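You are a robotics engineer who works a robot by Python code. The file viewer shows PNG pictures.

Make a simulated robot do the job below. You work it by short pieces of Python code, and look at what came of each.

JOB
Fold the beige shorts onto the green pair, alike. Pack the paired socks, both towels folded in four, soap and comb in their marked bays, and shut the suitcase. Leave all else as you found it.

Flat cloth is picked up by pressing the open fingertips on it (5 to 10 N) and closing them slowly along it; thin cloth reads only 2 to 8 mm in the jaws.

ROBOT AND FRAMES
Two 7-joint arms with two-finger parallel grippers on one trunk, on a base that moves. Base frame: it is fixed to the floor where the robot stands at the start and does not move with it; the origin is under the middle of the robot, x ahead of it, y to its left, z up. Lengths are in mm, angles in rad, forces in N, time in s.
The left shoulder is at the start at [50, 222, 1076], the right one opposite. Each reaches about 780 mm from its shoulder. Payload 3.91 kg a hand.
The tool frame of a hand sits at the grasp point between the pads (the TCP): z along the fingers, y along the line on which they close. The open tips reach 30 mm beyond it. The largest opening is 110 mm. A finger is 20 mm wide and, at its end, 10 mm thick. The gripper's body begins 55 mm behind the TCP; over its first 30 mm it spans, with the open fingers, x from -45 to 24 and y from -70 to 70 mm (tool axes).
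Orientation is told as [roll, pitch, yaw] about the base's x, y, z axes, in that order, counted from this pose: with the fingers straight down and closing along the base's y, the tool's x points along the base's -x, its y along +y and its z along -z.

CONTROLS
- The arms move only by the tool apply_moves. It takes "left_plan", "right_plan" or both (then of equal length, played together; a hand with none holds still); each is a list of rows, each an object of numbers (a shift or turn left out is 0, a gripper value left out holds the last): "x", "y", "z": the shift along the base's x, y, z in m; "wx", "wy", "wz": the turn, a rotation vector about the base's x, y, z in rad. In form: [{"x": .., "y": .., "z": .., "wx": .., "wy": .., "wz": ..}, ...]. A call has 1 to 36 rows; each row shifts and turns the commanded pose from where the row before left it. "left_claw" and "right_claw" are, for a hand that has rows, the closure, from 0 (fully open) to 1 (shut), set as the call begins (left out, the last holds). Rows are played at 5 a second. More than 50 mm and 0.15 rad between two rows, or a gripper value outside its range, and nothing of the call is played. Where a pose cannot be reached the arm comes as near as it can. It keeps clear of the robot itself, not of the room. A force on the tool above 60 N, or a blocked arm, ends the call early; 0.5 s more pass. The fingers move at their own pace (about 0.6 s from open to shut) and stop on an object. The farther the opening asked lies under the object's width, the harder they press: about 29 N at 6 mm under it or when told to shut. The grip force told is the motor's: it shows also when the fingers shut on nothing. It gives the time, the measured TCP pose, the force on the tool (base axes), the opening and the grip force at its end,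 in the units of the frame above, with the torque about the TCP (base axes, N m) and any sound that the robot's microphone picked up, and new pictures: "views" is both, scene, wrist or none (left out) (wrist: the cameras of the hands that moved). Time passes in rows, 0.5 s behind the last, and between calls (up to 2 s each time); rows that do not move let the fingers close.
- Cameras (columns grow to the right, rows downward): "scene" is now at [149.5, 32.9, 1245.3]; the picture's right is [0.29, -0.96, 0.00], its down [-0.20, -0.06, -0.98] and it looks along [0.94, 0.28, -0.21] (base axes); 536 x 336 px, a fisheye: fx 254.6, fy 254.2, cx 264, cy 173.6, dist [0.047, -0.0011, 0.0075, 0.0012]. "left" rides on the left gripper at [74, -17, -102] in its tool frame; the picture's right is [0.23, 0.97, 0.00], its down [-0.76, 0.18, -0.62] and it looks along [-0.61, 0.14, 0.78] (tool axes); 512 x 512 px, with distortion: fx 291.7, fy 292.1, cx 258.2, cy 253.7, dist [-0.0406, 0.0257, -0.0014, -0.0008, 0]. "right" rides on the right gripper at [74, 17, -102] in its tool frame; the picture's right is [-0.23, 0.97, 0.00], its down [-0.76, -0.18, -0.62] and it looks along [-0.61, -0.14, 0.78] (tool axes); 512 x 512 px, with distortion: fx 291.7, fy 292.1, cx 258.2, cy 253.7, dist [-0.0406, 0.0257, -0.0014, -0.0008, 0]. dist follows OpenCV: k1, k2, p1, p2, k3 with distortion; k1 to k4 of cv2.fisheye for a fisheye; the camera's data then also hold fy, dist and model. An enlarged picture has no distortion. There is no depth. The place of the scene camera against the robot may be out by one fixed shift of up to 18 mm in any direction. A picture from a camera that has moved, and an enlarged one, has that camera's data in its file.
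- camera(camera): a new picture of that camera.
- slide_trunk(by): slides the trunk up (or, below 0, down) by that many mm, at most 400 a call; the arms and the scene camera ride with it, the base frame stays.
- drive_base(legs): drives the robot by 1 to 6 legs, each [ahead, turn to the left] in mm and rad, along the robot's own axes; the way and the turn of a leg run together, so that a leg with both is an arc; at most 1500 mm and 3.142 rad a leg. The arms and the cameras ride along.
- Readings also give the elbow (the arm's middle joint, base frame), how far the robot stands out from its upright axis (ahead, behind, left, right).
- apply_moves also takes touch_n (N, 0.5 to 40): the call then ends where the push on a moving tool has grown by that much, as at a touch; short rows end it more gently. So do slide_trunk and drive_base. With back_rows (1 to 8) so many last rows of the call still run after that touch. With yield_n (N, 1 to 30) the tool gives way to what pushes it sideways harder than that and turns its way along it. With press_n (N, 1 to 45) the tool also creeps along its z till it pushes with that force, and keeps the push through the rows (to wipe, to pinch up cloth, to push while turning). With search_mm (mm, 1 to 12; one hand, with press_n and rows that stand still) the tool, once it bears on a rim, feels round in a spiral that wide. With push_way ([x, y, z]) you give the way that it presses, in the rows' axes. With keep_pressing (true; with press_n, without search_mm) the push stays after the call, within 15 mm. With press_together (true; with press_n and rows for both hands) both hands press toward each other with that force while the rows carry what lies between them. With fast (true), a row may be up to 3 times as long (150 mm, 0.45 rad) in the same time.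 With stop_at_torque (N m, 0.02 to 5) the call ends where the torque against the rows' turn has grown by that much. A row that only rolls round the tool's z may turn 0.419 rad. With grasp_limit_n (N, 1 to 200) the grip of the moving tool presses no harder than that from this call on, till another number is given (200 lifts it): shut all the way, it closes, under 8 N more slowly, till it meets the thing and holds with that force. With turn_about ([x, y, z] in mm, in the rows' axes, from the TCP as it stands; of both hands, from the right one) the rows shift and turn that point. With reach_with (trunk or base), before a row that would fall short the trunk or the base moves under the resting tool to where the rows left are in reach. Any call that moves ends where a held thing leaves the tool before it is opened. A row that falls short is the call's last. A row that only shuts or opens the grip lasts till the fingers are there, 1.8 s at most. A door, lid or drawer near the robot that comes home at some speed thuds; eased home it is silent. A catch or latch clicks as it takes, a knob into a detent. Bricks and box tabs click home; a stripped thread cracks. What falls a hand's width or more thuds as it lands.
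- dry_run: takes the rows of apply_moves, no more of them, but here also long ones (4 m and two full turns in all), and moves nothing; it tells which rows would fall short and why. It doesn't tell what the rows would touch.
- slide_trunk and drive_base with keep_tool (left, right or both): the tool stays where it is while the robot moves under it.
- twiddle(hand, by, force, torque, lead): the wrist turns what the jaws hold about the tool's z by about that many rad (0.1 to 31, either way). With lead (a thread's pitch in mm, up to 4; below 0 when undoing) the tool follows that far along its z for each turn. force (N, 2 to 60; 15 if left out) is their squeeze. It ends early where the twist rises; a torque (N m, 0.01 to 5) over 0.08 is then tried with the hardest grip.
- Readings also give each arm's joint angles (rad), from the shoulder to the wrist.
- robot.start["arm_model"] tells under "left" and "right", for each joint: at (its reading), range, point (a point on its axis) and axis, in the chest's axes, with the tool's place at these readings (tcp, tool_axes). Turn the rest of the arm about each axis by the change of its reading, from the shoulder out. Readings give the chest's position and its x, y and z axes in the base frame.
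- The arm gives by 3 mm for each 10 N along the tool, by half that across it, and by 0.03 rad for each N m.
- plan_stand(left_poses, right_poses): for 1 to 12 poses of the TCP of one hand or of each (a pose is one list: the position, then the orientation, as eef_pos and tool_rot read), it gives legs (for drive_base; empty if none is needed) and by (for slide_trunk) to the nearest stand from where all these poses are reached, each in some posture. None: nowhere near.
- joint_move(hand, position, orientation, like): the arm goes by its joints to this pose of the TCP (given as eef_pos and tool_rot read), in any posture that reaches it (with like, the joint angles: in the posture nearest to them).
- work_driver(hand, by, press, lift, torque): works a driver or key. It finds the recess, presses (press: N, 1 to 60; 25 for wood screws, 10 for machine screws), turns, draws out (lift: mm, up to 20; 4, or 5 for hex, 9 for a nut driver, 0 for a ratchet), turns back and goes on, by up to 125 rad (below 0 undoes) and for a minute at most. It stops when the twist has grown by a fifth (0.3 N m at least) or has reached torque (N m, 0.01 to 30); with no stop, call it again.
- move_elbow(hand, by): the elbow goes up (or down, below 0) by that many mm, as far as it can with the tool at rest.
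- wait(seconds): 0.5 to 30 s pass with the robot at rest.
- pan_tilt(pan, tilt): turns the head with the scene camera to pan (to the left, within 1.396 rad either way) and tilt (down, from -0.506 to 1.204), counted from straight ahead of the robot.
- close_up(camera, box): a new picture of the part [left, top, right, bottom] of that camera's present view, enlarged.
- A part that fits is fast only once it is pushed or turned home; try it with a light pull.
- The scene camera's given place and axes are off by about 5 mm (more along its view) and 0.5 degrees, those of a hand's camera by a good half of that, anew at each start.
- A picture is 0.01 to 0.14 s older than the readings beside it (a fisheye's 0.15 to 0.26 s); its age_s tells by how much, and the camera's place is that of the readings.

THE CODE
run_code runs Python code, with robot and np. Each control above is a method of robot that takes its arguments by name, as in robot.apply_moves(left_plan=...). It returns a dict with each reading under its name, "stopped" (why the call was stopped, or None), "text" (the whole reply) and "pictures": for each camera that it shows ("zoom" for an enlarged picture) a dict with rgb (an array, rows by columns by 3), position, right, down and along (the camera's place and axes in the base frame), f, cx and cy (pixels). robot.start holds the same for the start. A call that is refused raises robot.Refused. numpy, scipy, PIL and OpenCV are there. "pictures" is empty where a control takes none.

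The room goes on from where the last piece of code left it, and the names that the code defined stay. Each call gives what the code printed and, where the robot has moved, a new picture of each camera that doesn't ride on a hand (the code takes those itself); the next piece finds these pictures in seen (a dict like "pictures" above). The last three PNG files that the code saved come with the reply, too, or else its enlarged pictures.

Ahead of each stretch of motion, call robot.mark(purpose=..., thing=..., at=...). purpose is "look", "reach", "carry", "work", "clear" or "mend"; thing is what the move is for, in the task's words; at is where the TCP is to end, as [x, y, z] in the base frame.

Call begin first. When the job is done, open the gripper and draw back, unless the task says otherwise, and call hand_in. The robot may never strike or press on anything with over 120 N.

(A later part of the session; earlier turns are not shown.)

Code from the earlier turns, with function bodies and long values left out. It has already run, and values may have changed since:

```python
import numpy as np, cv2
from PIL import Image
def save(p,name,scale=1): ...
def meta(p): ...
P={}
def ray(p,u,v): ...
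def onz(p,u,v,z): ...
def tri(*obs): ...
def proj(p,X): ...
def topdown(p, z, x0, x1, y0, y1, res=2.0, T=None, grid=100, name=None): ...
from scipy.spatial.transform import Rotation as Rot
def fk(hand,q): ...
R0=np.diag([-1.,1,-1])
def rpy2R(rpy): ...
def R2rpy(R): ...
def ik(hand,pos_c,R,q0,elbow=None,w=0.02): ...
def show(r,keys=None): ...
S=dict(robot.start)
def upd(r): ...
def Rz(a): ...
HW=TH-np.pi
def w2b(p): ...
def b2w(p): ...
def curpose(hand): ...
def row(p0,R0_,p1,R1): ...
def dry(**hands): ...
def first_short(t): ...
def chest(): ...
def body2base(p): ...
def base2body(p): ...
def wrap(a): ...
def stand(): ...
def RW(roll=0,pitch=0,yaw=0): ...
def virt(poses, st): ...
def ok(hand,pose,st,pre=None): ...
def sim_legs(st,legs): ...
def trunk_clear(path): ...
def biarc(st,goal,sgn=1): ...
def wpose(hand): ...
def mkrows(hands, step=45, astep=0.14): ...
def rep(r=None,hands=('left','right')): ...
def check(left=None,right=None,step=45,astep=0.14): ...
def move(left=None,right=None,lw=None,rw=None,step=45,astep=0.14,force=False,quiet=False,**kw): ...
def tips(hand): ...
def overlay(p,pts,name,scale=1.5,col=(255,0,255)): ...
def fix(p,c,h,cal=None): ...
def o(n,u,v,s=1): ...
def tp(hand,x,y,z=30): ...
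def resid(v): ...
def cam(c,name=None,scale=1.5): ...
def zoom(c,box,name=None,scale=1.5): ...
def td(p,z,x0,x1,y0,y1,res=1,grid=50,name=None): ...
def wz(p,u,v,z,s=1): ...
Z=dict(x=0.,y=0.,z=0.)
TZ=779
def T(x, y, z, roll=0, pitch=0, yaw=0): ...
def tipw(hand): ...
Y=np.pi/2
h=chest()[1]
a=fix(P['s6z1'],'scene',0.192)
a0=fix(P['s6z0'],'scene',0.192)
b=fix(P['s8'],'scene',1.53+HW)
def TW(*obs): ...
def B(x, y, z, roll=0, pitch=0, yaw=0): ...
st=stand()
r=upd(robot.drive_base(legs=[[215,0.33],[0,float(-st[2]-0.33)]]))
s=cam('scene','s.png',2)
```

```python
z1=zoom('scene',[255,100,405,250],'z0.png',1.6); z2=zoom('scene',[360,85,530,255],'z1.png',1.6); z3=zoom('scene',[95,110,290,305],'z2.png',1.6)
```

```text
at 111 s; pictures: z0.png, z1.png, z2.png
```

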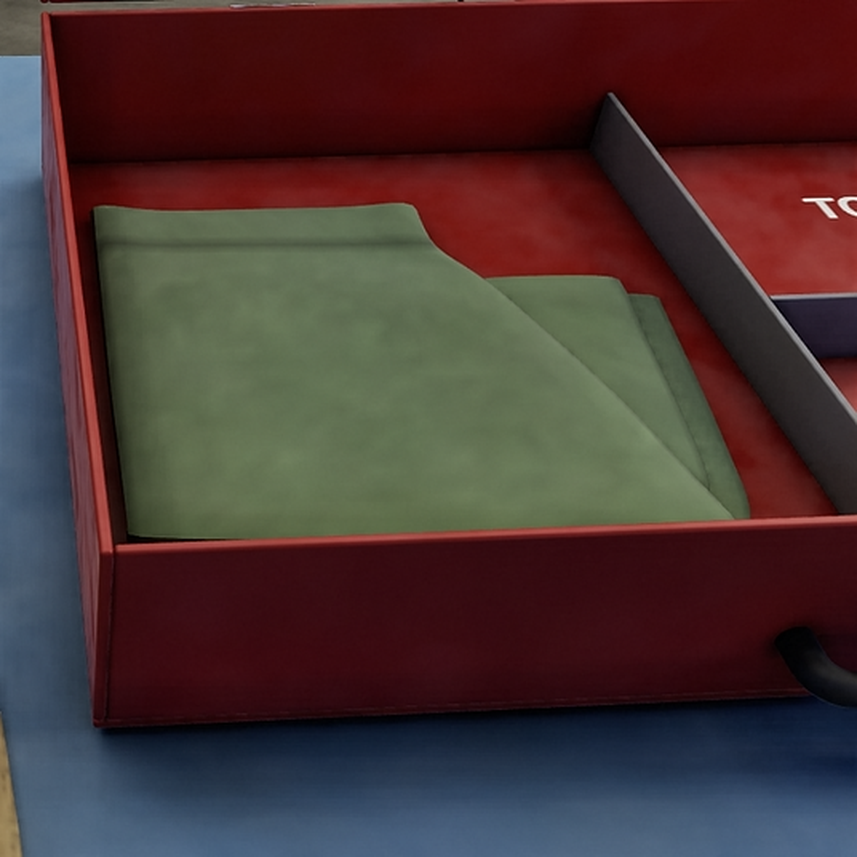

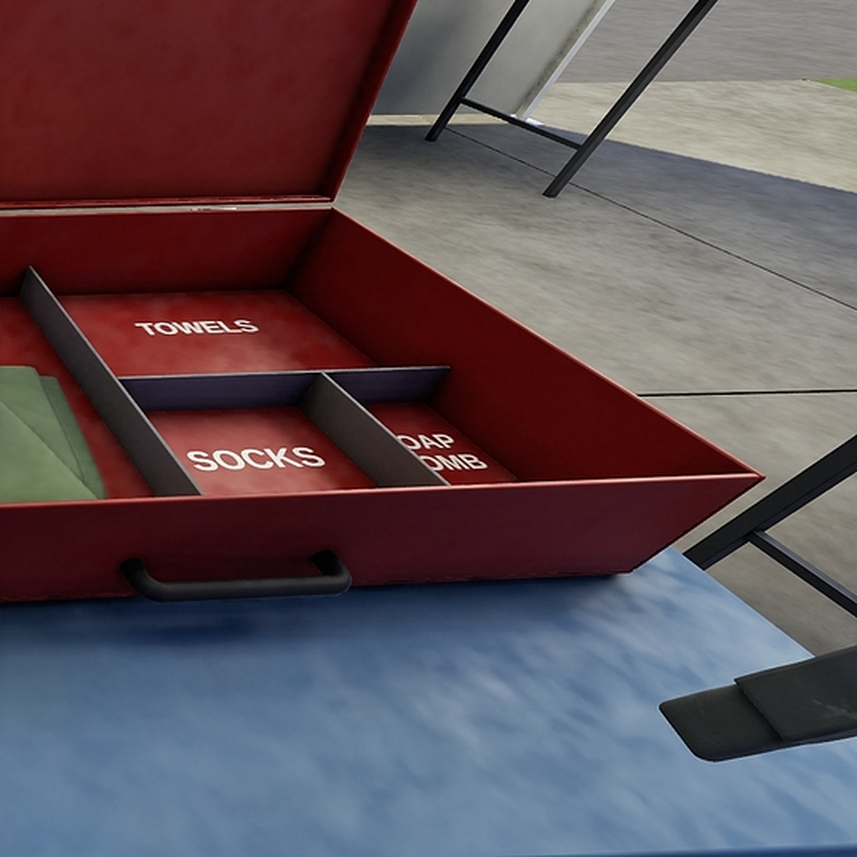

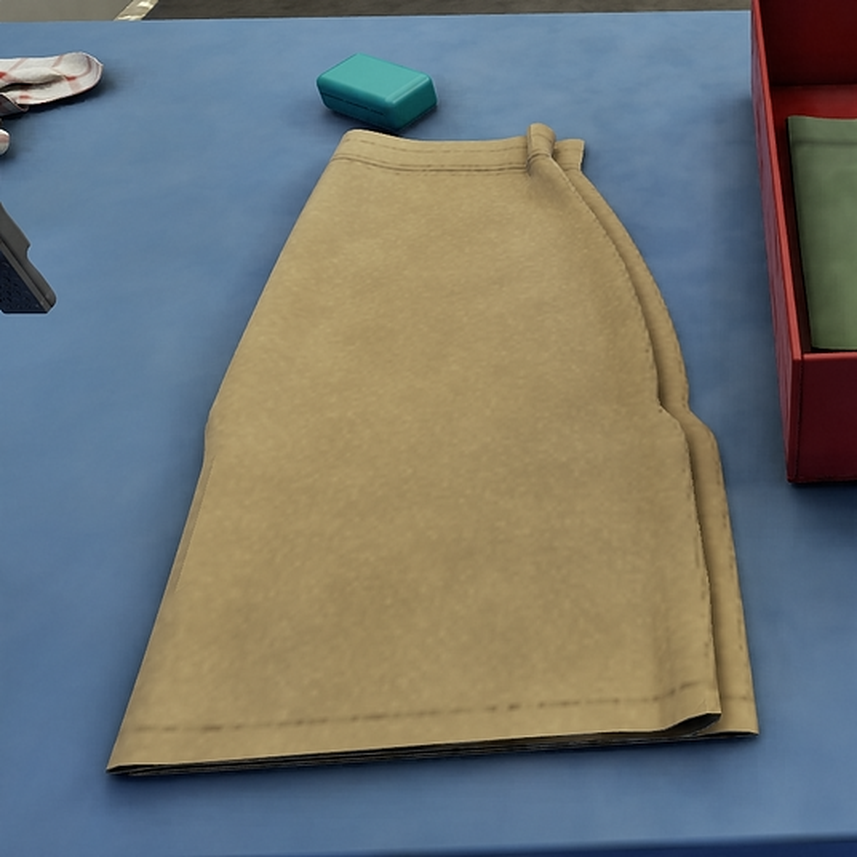

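```python
k=1.6
print('green waist L',TW((z1,95,206,k),(a,610,317,k)))
print('green waist R',TW((z1,413,205,k),(a,723,474,k)))
print('green fold L',TW((z1,128,536,k),(a,133,276,k)))
print('case BL top',TW((z1,45,15,k),(a,763,161,k)))
print('case FL top',TW((z1,104,552,k),(a,3,121,k)))
print('case BL floor',TW((z1,68,163,k),(a,707,320,k)))
print('div back top',TW((z2,30,266,k),(a0,452,362,k)))
print('div junction top',TW((z2,119,378,k),(a0,251,348,k)))
print('div2 junction top',TW((z2,322,372,k),(a0,322,459,k)))
print('case FR top',TW((z2,765,477,k),(a0,141,481,k)))
print('case BR top',TW((z2,333,208,k),(a0,726,540,k)))
print('case FR bot',TW((z2,631,573,k),(a0,124,572,k)))
print('green fold R', wz(a,203,518,808,k), wz(a,207,526,790,k))
print('leg corner',wz(z1,618,278,795,k),wz(z1,658,296,789,k))
print('beige: waistL',wz(z3,347,130,800,k),'waistR',wz(z3,584,140,790,k),'hemL',wz(z3,107,770,786,k),'hemR',wz(z3,758,733,784,k),'notch',wz(z3,688,410,784,k),wz(z3,660,408,792,k),'crotch',wz(z3,205,440,788,k))
```

```text
green waist L (array([537.3, 723.8, 799.4]), [0.6, 0.6])
green waist R (array([526.8, 537.6, 802.8]), [0.1, 0.1])
green fold L (array([271.9, 727. , 803. ]), [0.8, 0.8])
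case BL top (array([602.3, 751. , 889.5]), [0.6, 0.6])
case FL top (array([186.2, 746.2, 889.6]), [1.3, 1.3])
case BL floor (array([594.9, 737. , 794.8]), [0.4, 0.4])
div back top (array([602.6, 401.1, 831.1]), [0.7, 0.7])
div junction top (array([392.5, 395.3, 831.1]), [1.6, 1.6])
div2 junction top (array([395.2, 203. , 830.7]), [1.4, 1.4])
case FR top (array([193.6,  72.8, 889.6]), [2.8, 2.8])
case BR top (array([611.8,  77.8, 889.1]), [1.1, 1.1])
case FR bot (array([196.6,  70.1, 786.7]), [0.6, 0.6])
green fold R [256.3 441.8 808. ] [266.  464.7 790. ]
leg corner [461.9 437.1 795. ] [452.5 416.2 789. ]
beige: waistL [ 530.7 1088.5  800. ] waistR [523.3 895.2 790. ] hemL [  49.8 1059.2  786. ] hemR [ 54.6 769.9 784. ] notch [242.4 804.9 784. ] [238.3 821.2 792. ] crotch [ 228.3 1087.   788. ]
at 111 s; pictures: none, as the robot has not moved
```

```python
def TL(x,y,z,lean=0,yaw=0,side=0):
    # fingertip pose: yaw about z first, then lean (fingers toward +X) and side lean (fingers toward +Y)
    Rw=Rot.from_euler('x',side).as_matrix()@Rot.from_euler('y',-lean).as_matrix()@Rz(yaw)@R0
    return (np.array([x,y,TZ+z],float)-Rw@[0,0,30],Rz(HW)@Rw)
r=upd(robot.drive_base(legs=[[76,0.031]])); print(r['stopped'],stand())
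def pair(x,yl,z,lean): return TL(x,yl,z,lean,-Y),TL(x,yl-220,z,lean,Y)
way=[pair(253,1065,60,0),pair(253,1065,8,0),pair(262,1065,260,0.2),pair(300,1040,390,0.45),pair(430,700,390,0.7),pair(505,700,300,0.8),pair(500,700,245,0.8),pair(400,700,160,0.7),pair(312,700,71,0.55)]
print(dry(left=[(w2b(a_[0]),a_[1]) for a_,b_ in way],right=[(w2b(b_[0]),b_[1]) for a_,b_ in way]))
```

```text
None [-172.808  780.981   -0.    1101.3  ]
every row is in reach
at 112 s; pictures: scene
```

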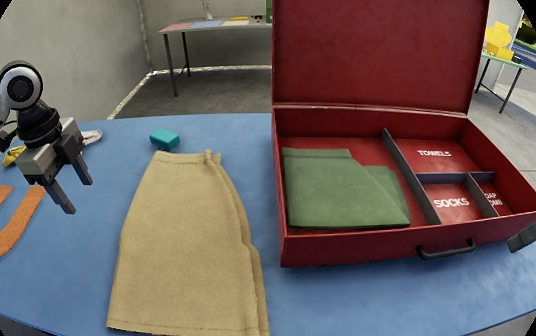

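```python
P['s12']=cam('scene'); zg=zoom('scene',[270,110,430,270],'z0.png',1.6)
print('green fold',wz(zg,0,0,800))
a1,b1=pair(253,1065,150,0); a2,b2=pair(253,1065,22,0)
r=move([a1,a2],[b1,b2],lw=64,rw=64,step=[45,35])
l=cam('left'); rr=cam('right')
Image.fromarray(np.hstack([td(l,788,170,340,1000,1170,0.35),td(rr,788,170,340,750,920,0.35)])).save('t0.png')
td(zg,802,180,620,380,780,0.6,name='t1.png');
```

```text
green fold [830.4 750.  800. ]
  > left joints allow a turn about the tool's z of: [2.094, -3.84]
  > right joints allow a turn about the tool's z of: [3.316, -2.793]
left W [ 254.  1064.9  830.8] rpy [ 0.    0.   -1.57] F [0.4 3.9 1. ] w 64.2 g 0.0 elb [  35. 1251. 1050.] q [ 1.24  1.05 -1.42  1.83  1.37 -1.48 -0.79]
right W [254.4 845.7 829.8] rpy [ 0.   -0.    1.57] F [-0.7  3.   6.3] w 63.9 g 0.0 elb [ 171.  571. 1052.] q [ 1.41  0.03 -1.64  1.36  1.43 -1.47 -0.22]
stand [-172.592  781.039   -0.    1101.3  ]
at 117 s; pictures: scene, z0.png, t0.png, t1.png
```

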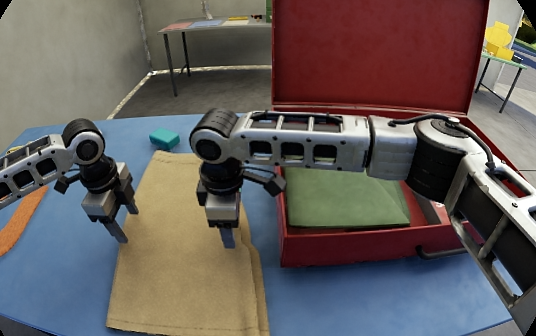

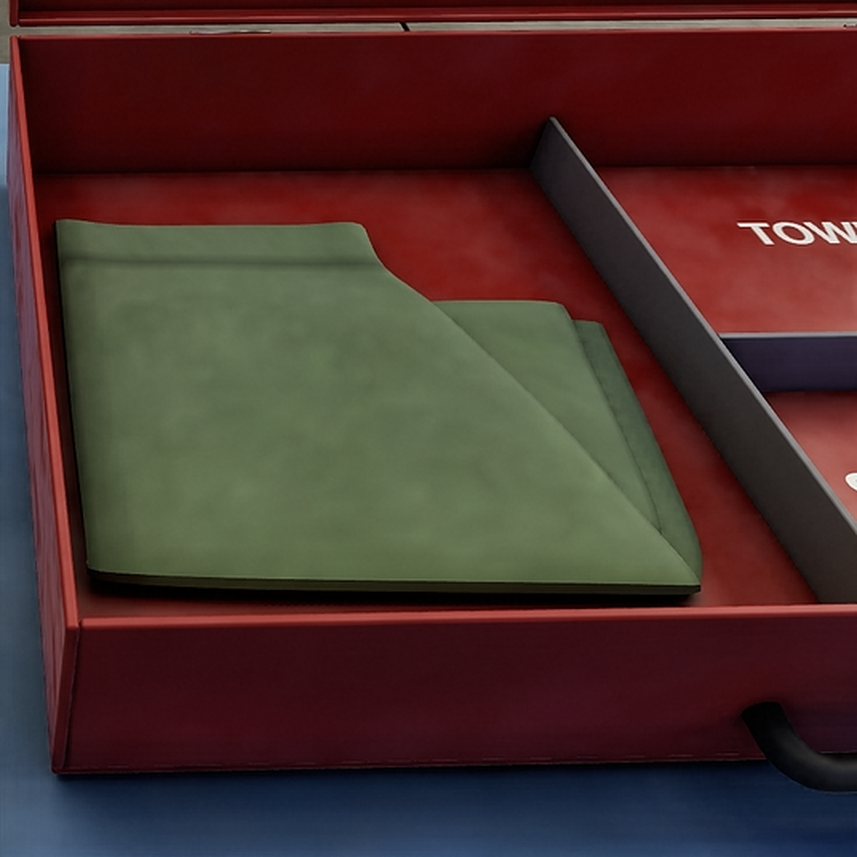

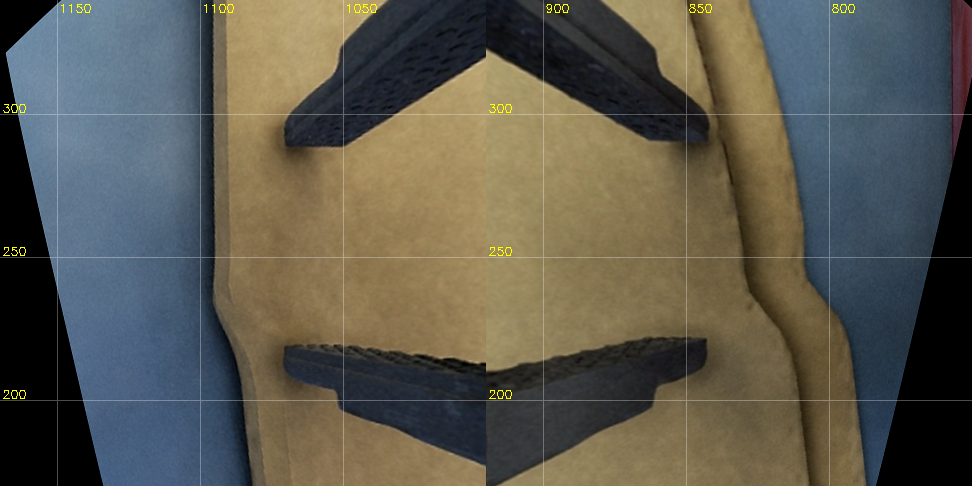

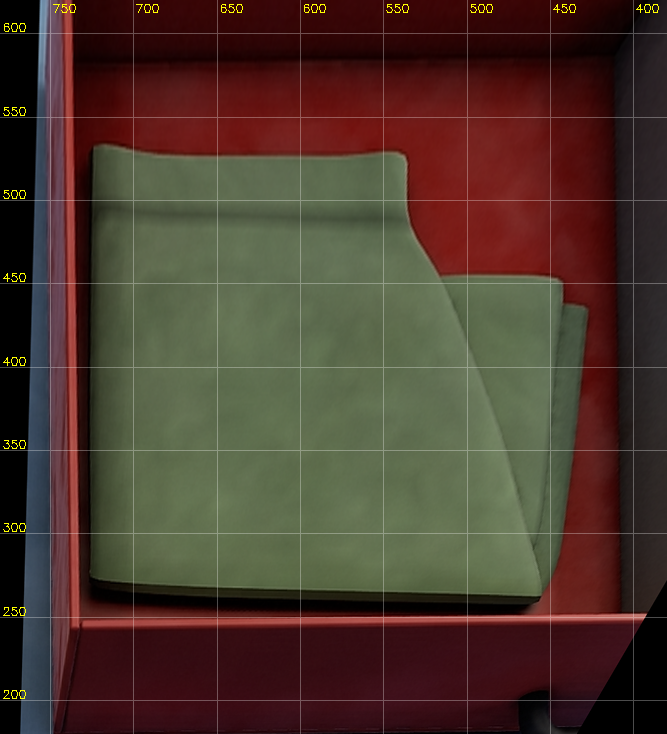

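```python
r=move([TL(253,1067,12,0,-Y)],[TL(253,849,12,0,Y)],step=12)
r=upd(robot.apply_moves(left_plan=[Z]*6,right_plan=[Z]*6,press_n=9,push_way=[0,0,-1])); rep(r); print(tipw('left'),tipw('right'))
```

```text
> left joints allow a turn about the tool's z of: [2.094, -3.84]
  > right joints allow a turn about the tool's z of: [3.316, -2.793]
left W [ 252.6 1067.2  821.6] rpy [ 0.   -0.01 -1.57] F [-0.3  4.4  1.2] w 64.2 g 0.4 elb [  32. 1252. 1047.] q [ 1.22  1.05 -1.42  1.82  1.37 -1.46 -0.81]
right W [252.6 848.3 821.3] rpy [0.   0.   1.57] F [-1.1  2.3  5. ] w 63.9 g 0.0 elb [ 171.  574. 1048.] q [ 1.4   0.02 -1.65  1.35  1.42 -1.45 -0.22]
stand [-172.592  781.039   -0.    1101.3  ]
  > left joints allow a turn about the tool's z of: [2.094, -3.84]
  > right joints allow a turn about the tool's z of: [3.316, -2.793]
left W [ 253.  1066.5  815. ] rpy [ 0.01 -0.01 -1.57] F [-1.4  3.5  8.3] w 63.9 g 0.0 elb [  32. 1252. 1045.] q [ 1.2   1.05 -1.42  1.82  1.35 -1.43 -0.81]
right W [252.  848.3 816.3] rpy [ 0.   -0.    1.57] F [-0.1  2.1  4.6] w 63.9 g 0.0 elb [ 170.  574. 1045.] q [ 1.39  0.01 -1.66  1.34  1.41 -1.44 -0.22]
stand [-173.182  780.648   -0.    1101.3  ]
[ 253.3 1066.3    6. ] [252.  848.3   7.3]
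at 119 s; pictures: scene
```

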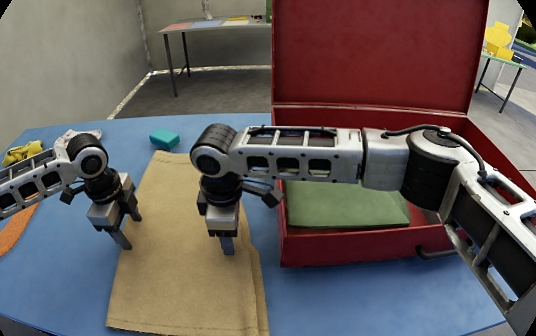

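```python
r=upd(robot.apply_moves(right_plan=[Z]*6,press_n=10,push_way=[0,0,-1])); rep(r,['right']); print(tipw('right'))
if S['right_ft_force'][2]>8:
    r=upd(robot.apply_moves(left_plan=[Z]*8,right_plan=[Z]*8,left_claw=1,right_claw=1,press_n=9,push_way=[0,0,-1],grasp_limit_n=29)); rep(r)
    l=cam('left','l.png'); rr=cam('right','r.png'); zoom('scene',[80,130,290,336],'z0.png')
```

```text
> right joints allow a turn about the tool's z of: [3.316, -2.793]
right W [251.9 848.3 814.5] rpy [-0.   -0.    1.57] F [0.4 1.9 9.9] w 63.9 g 0.0 elb [ 170.  574. 1044.] q [ 1.38  0.01 -1.66  1.34  1.4  -1.44 -0.22]
stand [-173.397  780.59    -0.    1101.3  ]
[252.1 848.4   5.5]
  > left joints allow a turn about the tool's z of: [2.094, -3.84]
  > right joints allow a turn about the tool's z of: [3.316, -2.793]
left W [ 253.7 1066.9  816.9] rpy [ 0.01 -0.   -1.57] F [ 0.9  3.6 10.1] w 10.2 g 26.7 elb [  32. 1252. 1045.] q [ 1.2   1.05 -1.42  1.82  1.35 -1.44 -0.8 ]
right W [251.6 849.4 817.1] rpy [-0.01 -0.    1.58] F [-1.4  3.5  8.8] w 8.1 g 26.2 elb [ 170.  574. 1045.] q [ 1.38  0.01 -1.65  1.35  1.4  -1.45 -0.22]
stand [-173.378  780.688   -0.    1101.3  ]
at 124 s; pictures: scene, l.png, r.png, z0.png
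```

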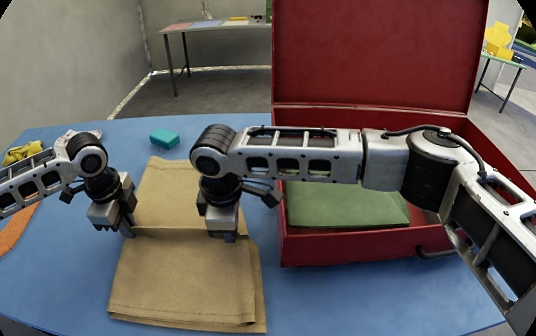

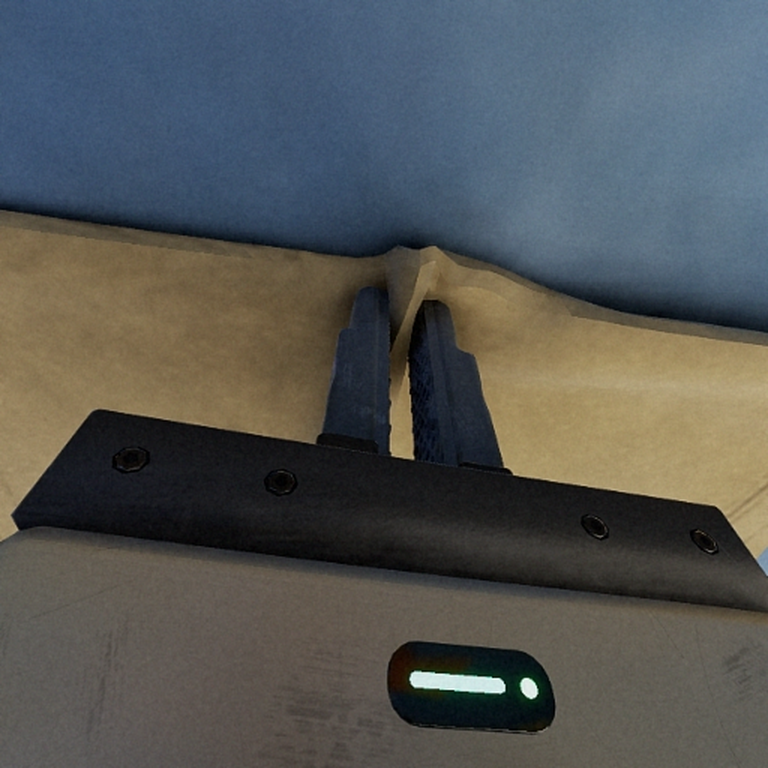

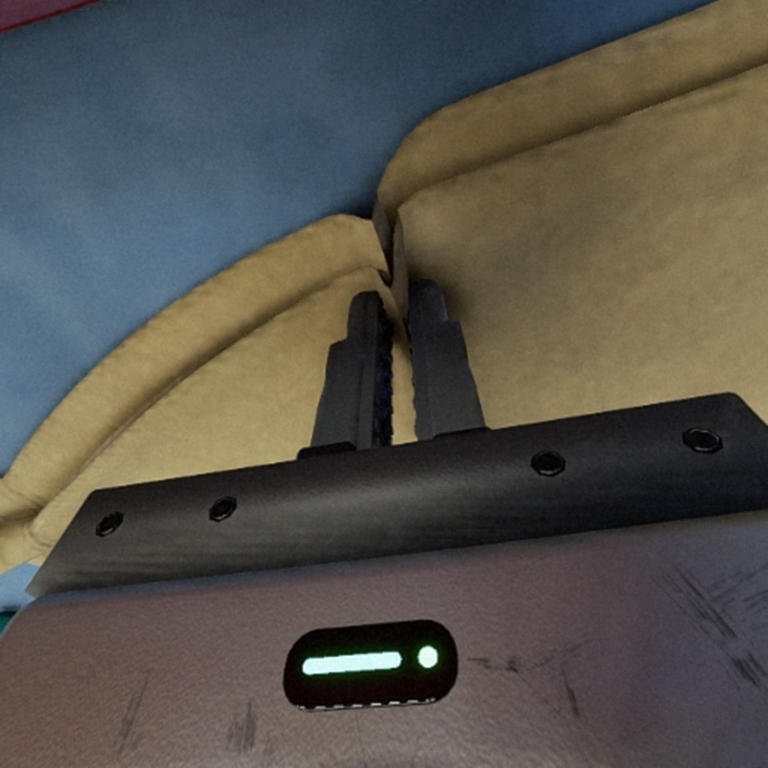

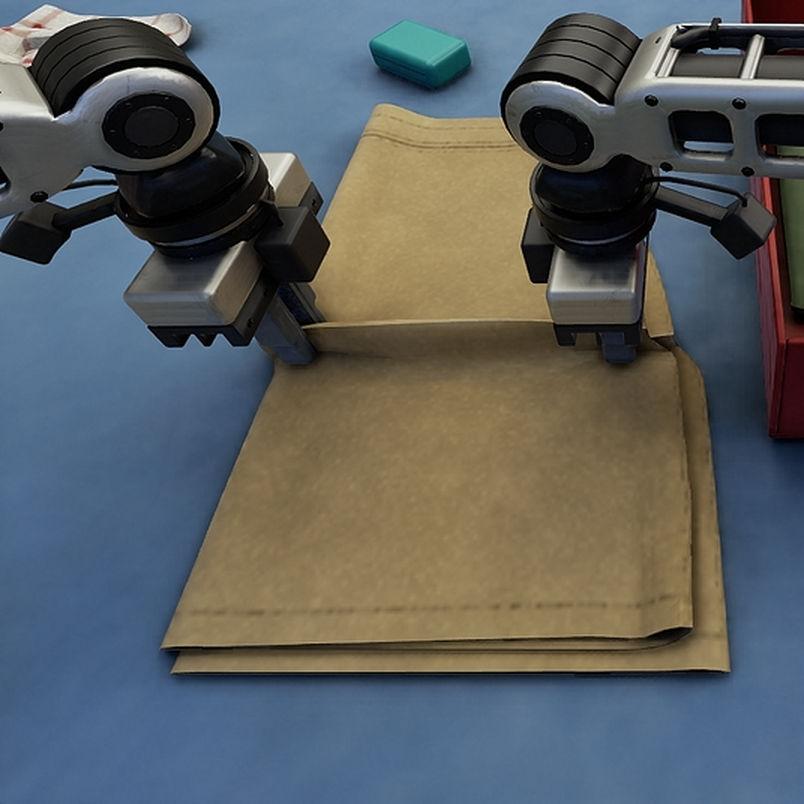

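```python
robot.mark(purpose='carry',thing='beige shorts, folded across, onto the green pair',at=w2b([300,700,875]).tolist())
def pair(x,yl,z,lean): return TL(x,yl,z,lean,-Y),TL(x,yl-218,z,lean,Y)
def move2(way,**kw): return move([a_ for a_,b_ in way],[b_ for a_,b_ in way],**kw)
r=move2([pair(253,1067,110,0)],step=20)
l=cam('left','l.png'); rr=cam('right','r.png'); zoom('scene',[60,100,296,336],'z0.png');
```

```text
> left joints allow a turn about the tool's z of: [2.094, -3.665]
  > right joints allow a turn about the tool's z of: [3.142, -2.793]
left W [ 251.9 1067.9  914.5] rpy [-0.01  0.   -1.57] F [-0.7  3.2 -1.5] w 8.4 g 21.8 elb [  36. 1254. 1073.] q [ 1.36  1.06 -1.3   1.86  1.51 -1.69 -0.8 ]
right W [253.3 849.  915.7] rpy [0.01 0.   1.57] F [-1.7  4.6  1.8] w 7.8 g 25.3 elb [ 176.  572. 1091.] q [ 1.53  0.02 -1.51  1.39  1.52 -1.63 -0.2 ]
stand [-172.455  781.216   -0.    1101.2  ]
at 126 s; pictures: scene, l.png, r.png, z0.png
```

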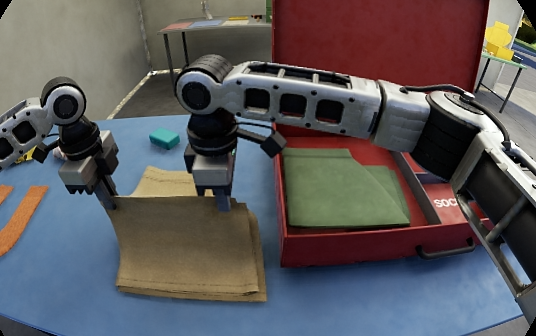

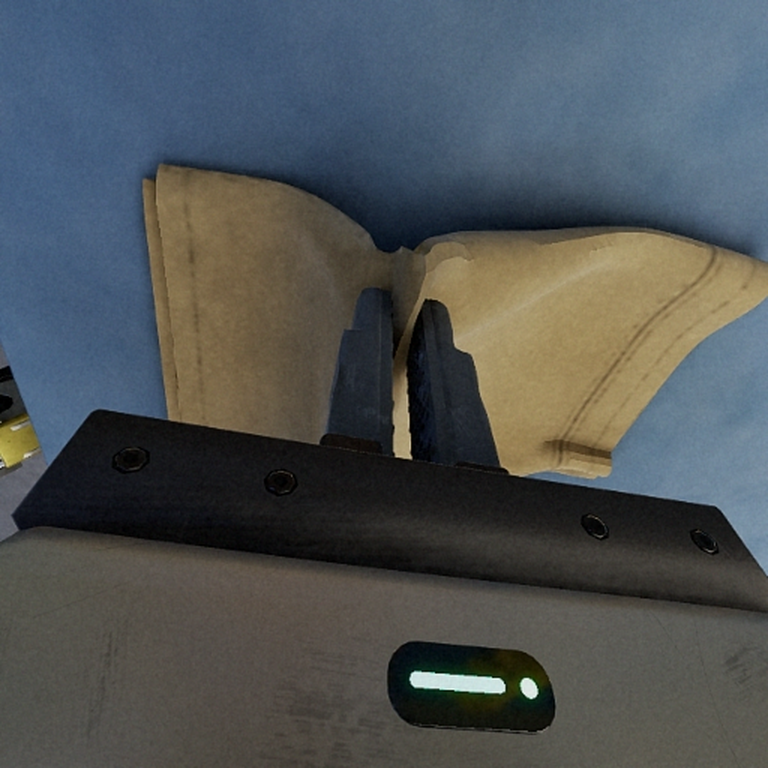

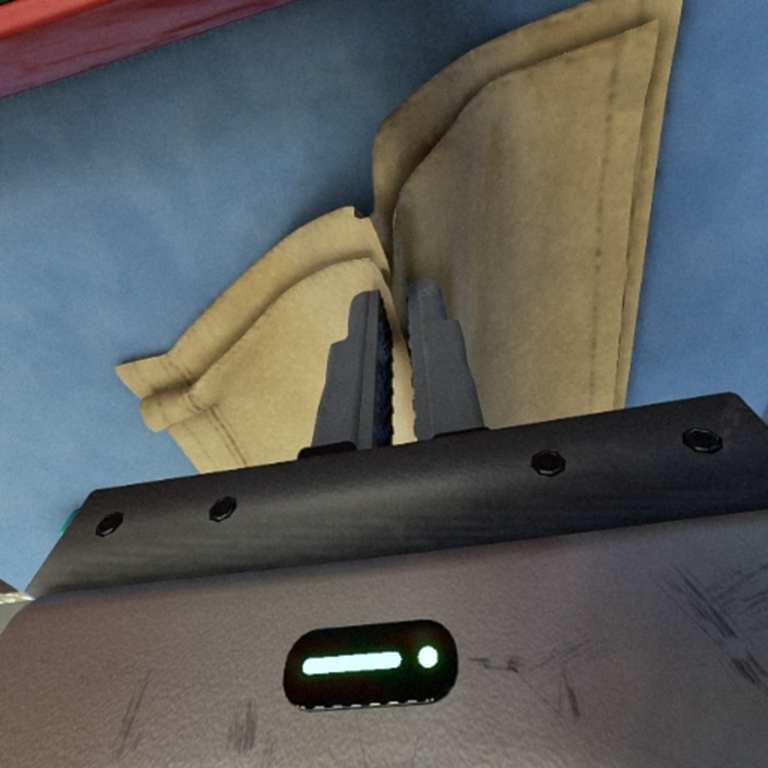

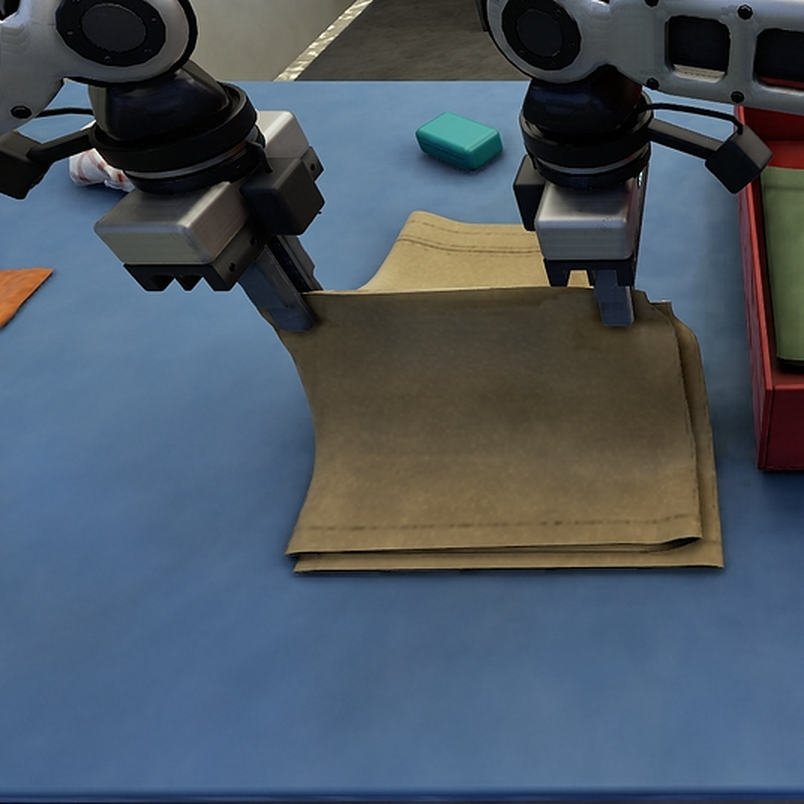

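```python
way=[pair(262,1067,270,0.15),pair(290,1050,375,0.35),pair(330,950,395,0.45),pair(420,740,395,0.65),pair(480,698,360,0.75),pair(500,698,290,0.8)]
r=move2(way,lw=0,rw=0,step=30,grasp_limit_n=200)
l=cam('left','l.png'); rr=cam('right','r.png'); zoom('scene',[230,30,470,270],'z0.png');
```

```text
> left joints allow a turn about the tool's z of: [2.443, -3.665]
  > right joints allow a turn about the tool's z of: [4.189, -1.92]
left W [ 477.9  697.2 1089. ] rpy [ 0.79  0.   -1.57] F [ 2.5  3.  -0.1] w 8.1 g 20.7 elb [ 149.  907. 1177.] q [ 1.85 -0.26 -1.62  0.62  1.2  -1.22 -0.61]
right W [ 478.5  479.  1090.1] rpy [-0.8   0.01  1.57] F [-0.7  4.3  2.9] w 7.1 g 22.7 elb [  92.  356. 1146.] q [ 1.77  0.81 -1.48  1.32  1.24 -1.14 -1.01]
stand [-172.494  781.02    -0.    1100.8  ]
at 133 s; pictures: scene, l.png, r.png, z0.png
```

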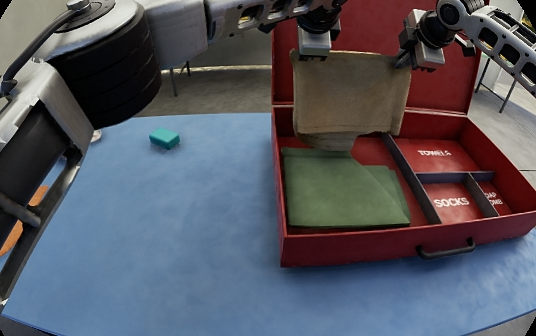

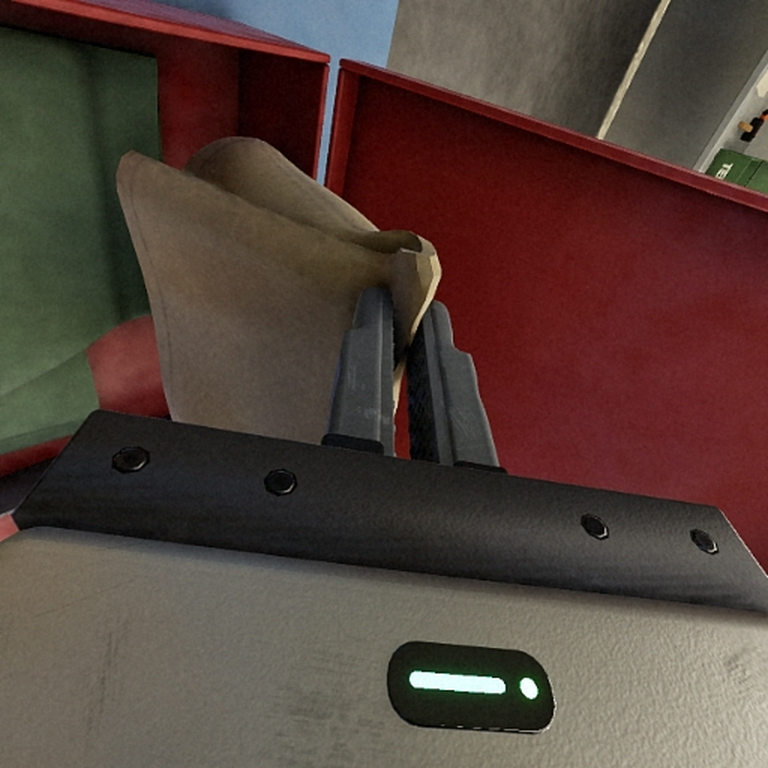

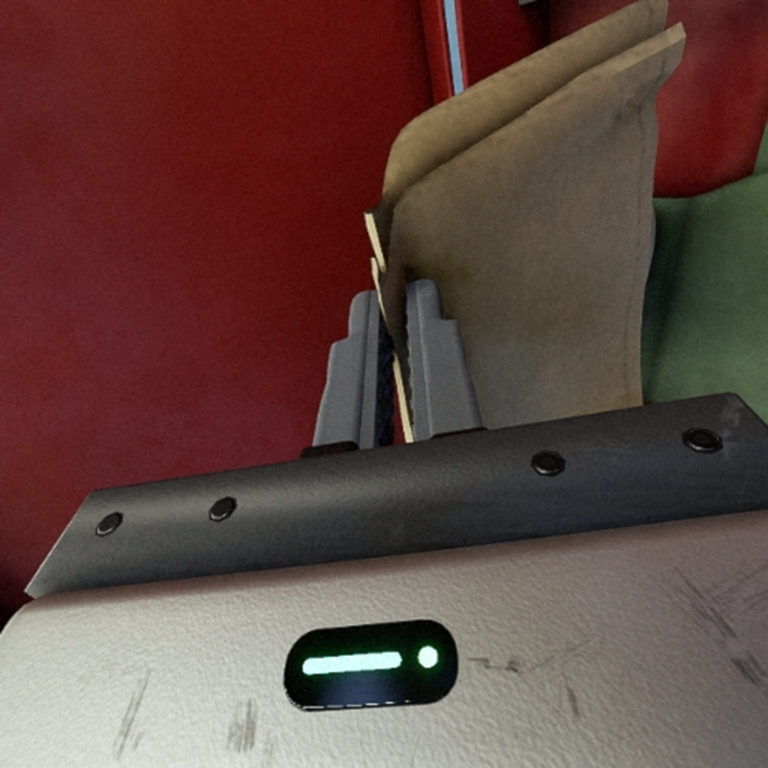

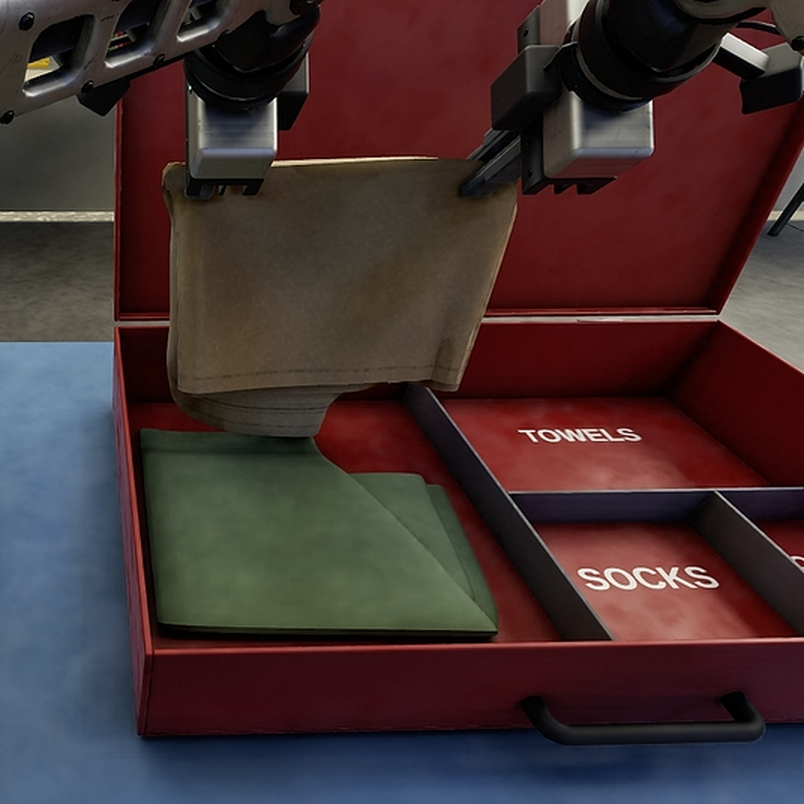

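```python
way=[pair(502,698,262,0.8),pair(465,698,235,0.8),pair(410,698,180,0.75),pair(375,698,140,0.7)]
r=move2(way,step=20)
l=cam('left','l.png'); rr=cam('right','r.png'); zoom('scene',[230,50,470,290],'z0.png');
```

```text
> left joints allow a turn about the tool's z of: [3.142, -3.84]
  > right joints allow a turn about the tool's z of: [3.84, -2.443]
left W [355.9 698.4 942.4] rpy [ 0.71 -0.   -1.57] F [1.4 5.6 1.6] w 8.1 g 21.0 elb [ 171.  975. 1145.] q [ 1.73 -0.03 -1.81  1.44  1.04 -1.31  0.03]
right W [355.2 480.4 941.5] rpy [-0.7  -0.    1.57] F [0.6 4.5 3.5] w 7.1 g 23.8 elb [  13.  294. 1095.] q [ 1.52  1.16 -1.56  1.94  1.   -1.07 -0.65]
stand [-172.592  781.039   -0.    1101.9  ]
at 138 s; pictures: scene, l.png, r.png, z0.png
```

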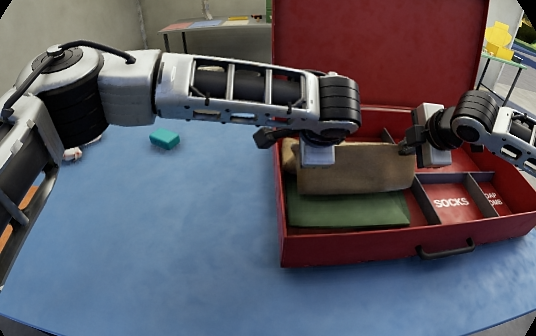

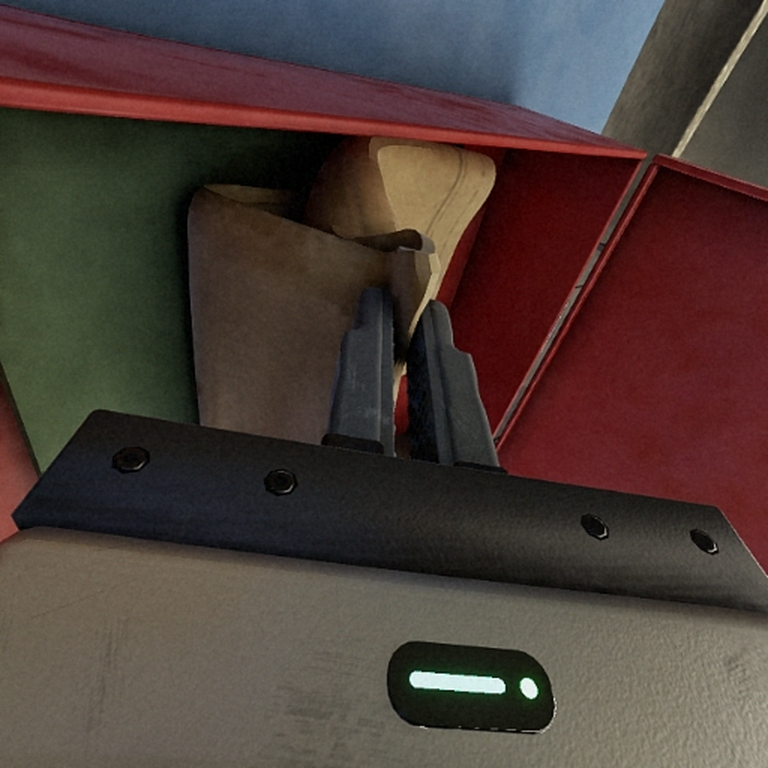

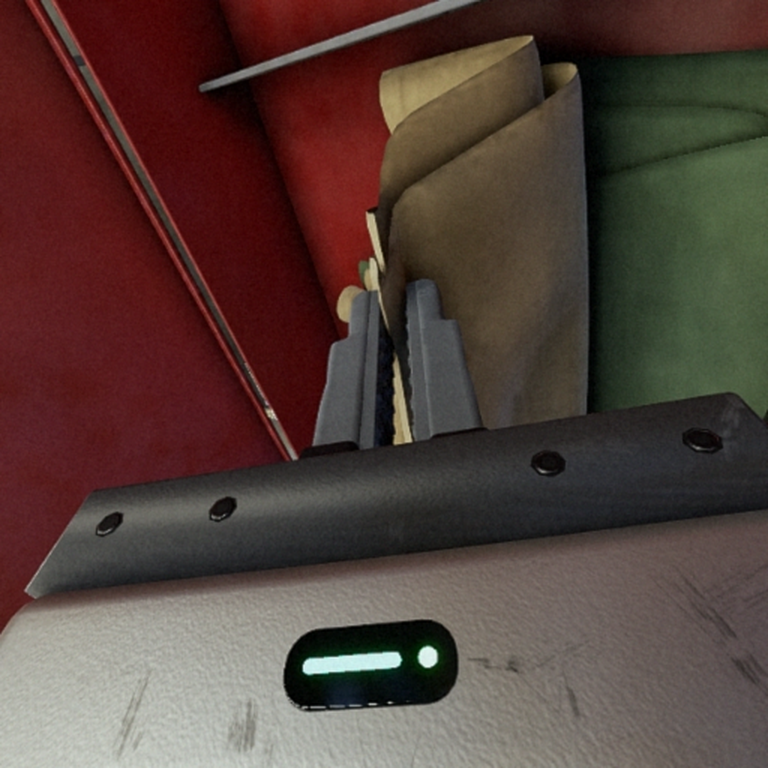

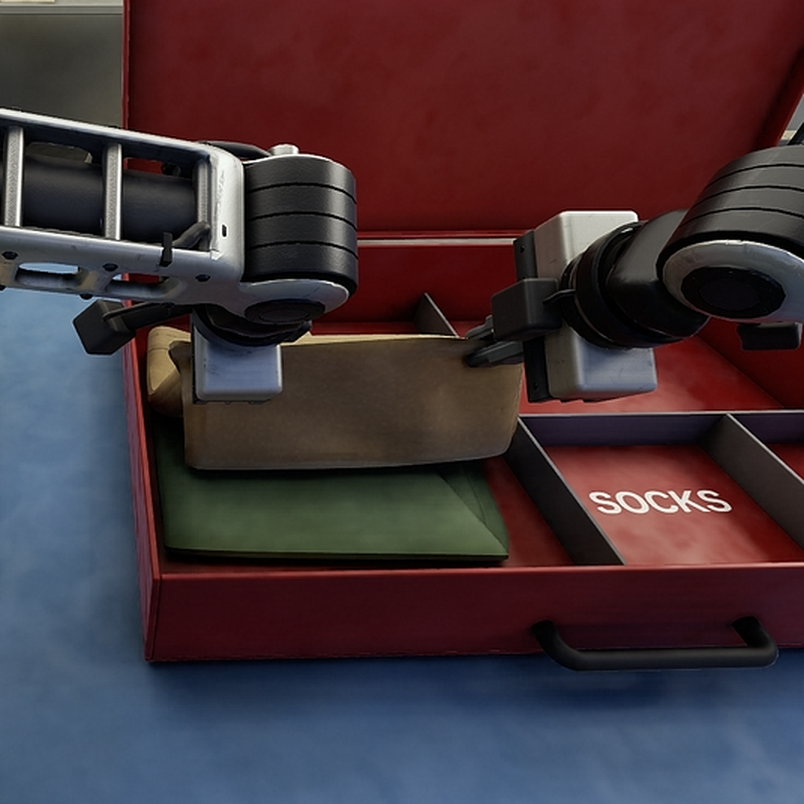

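```python
way=[pair(335,696,115,0.62),pair(312,696,85,0.55)]
r=move2(way,step=15)
l=cam('left','l.png'); rr=cam('right','r.png'); zoom('scene',[230,70,470,310],'z0.png');
```

```text
> left joints allow a turn about the tool's z of: [3.142, -3.84]
  > right joints allow a turn about the tool's z of: [3.665, -2.443]
left W [296.2 695.8 889.9] rpy [ 0.55  0.01 -1.57] F [1.  4.6 0.5] w 7.8 g 20.8 elb [ 173.  974. 1124.] q [ 1.66 -0.04 -1.83  1.54  1.11 -1.35  0.13]
right W [296.8 478.  890.5] rpy [-0.55 -0.    1.57] F [0.3 3.4 4.2] w 7.1 g 22.4 elb [ -13.  282. 1090.] q [ 1.48  1.26 -1.64  2.07  1.02 -1.09 -0.61]
stand [-172.592  781.039   -0.    1101.6  ]
at 140 s; pictures: scene, l.png, r.png, z0.png
```

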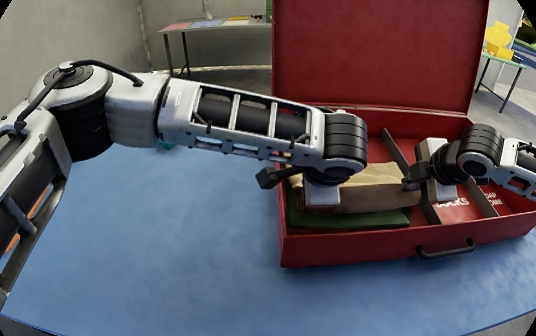

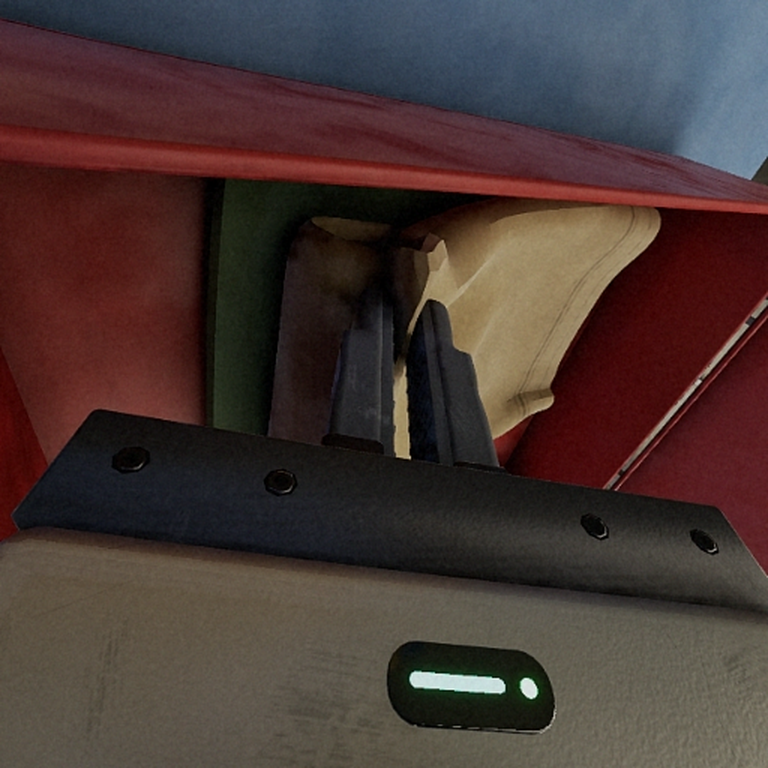

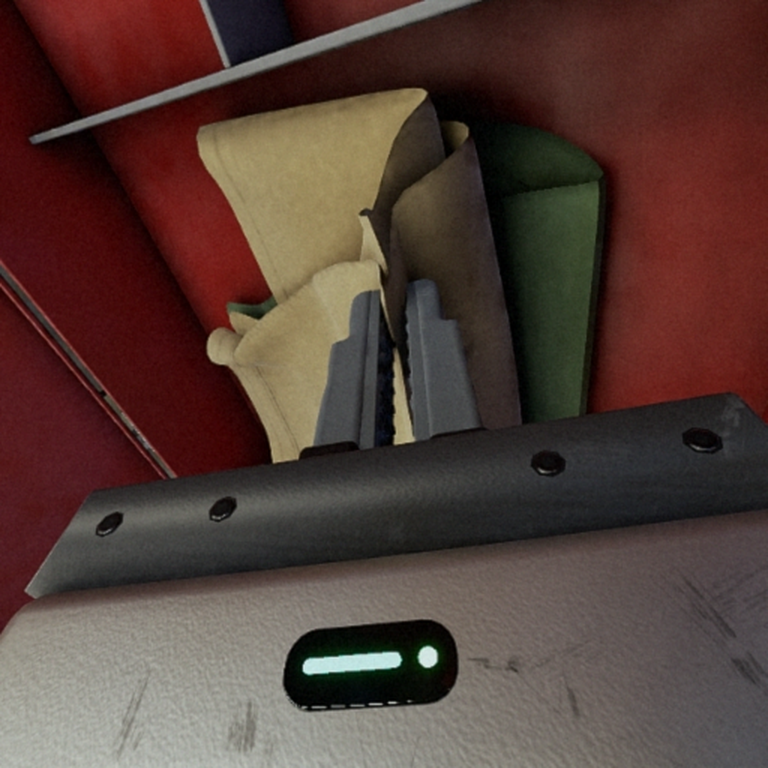

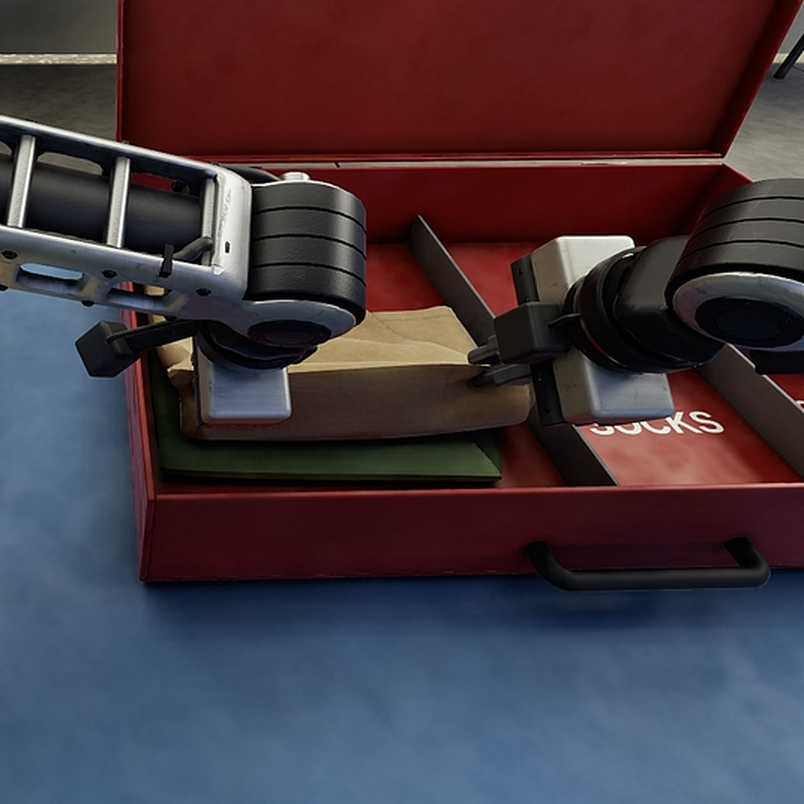

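```python
Image.fromarray(np.hstack([td(l,815,180,620,380,780,0.7),td(rr,812,180,620,380,780,0.7)])).save('t0.png')
print('hem corner',wz(rr,199,128,803,1.5),'waist R',wz(rr,229,312,808,1.5),'green waist R',wz(rr,227,303,803,1.5),'bulge',wz(rr,428,92,815,1.5),wz(rr,470,128,815,1.5))
print('bump',TW((rr,213,340,1.5),(l,551,402,1.5)))
```

```text
hem corner [461.4 421.1 803. ] waist R [512.8 537.8 808. ] green waist R [517.9 533.5 803. ] bulge [317.2 424.  815. ] [303.4 436.6 815. ]
bump (array([539.5, 561. , 818.8]), [1.7, 1.7])
at 140 s; pictures: t0.png
```

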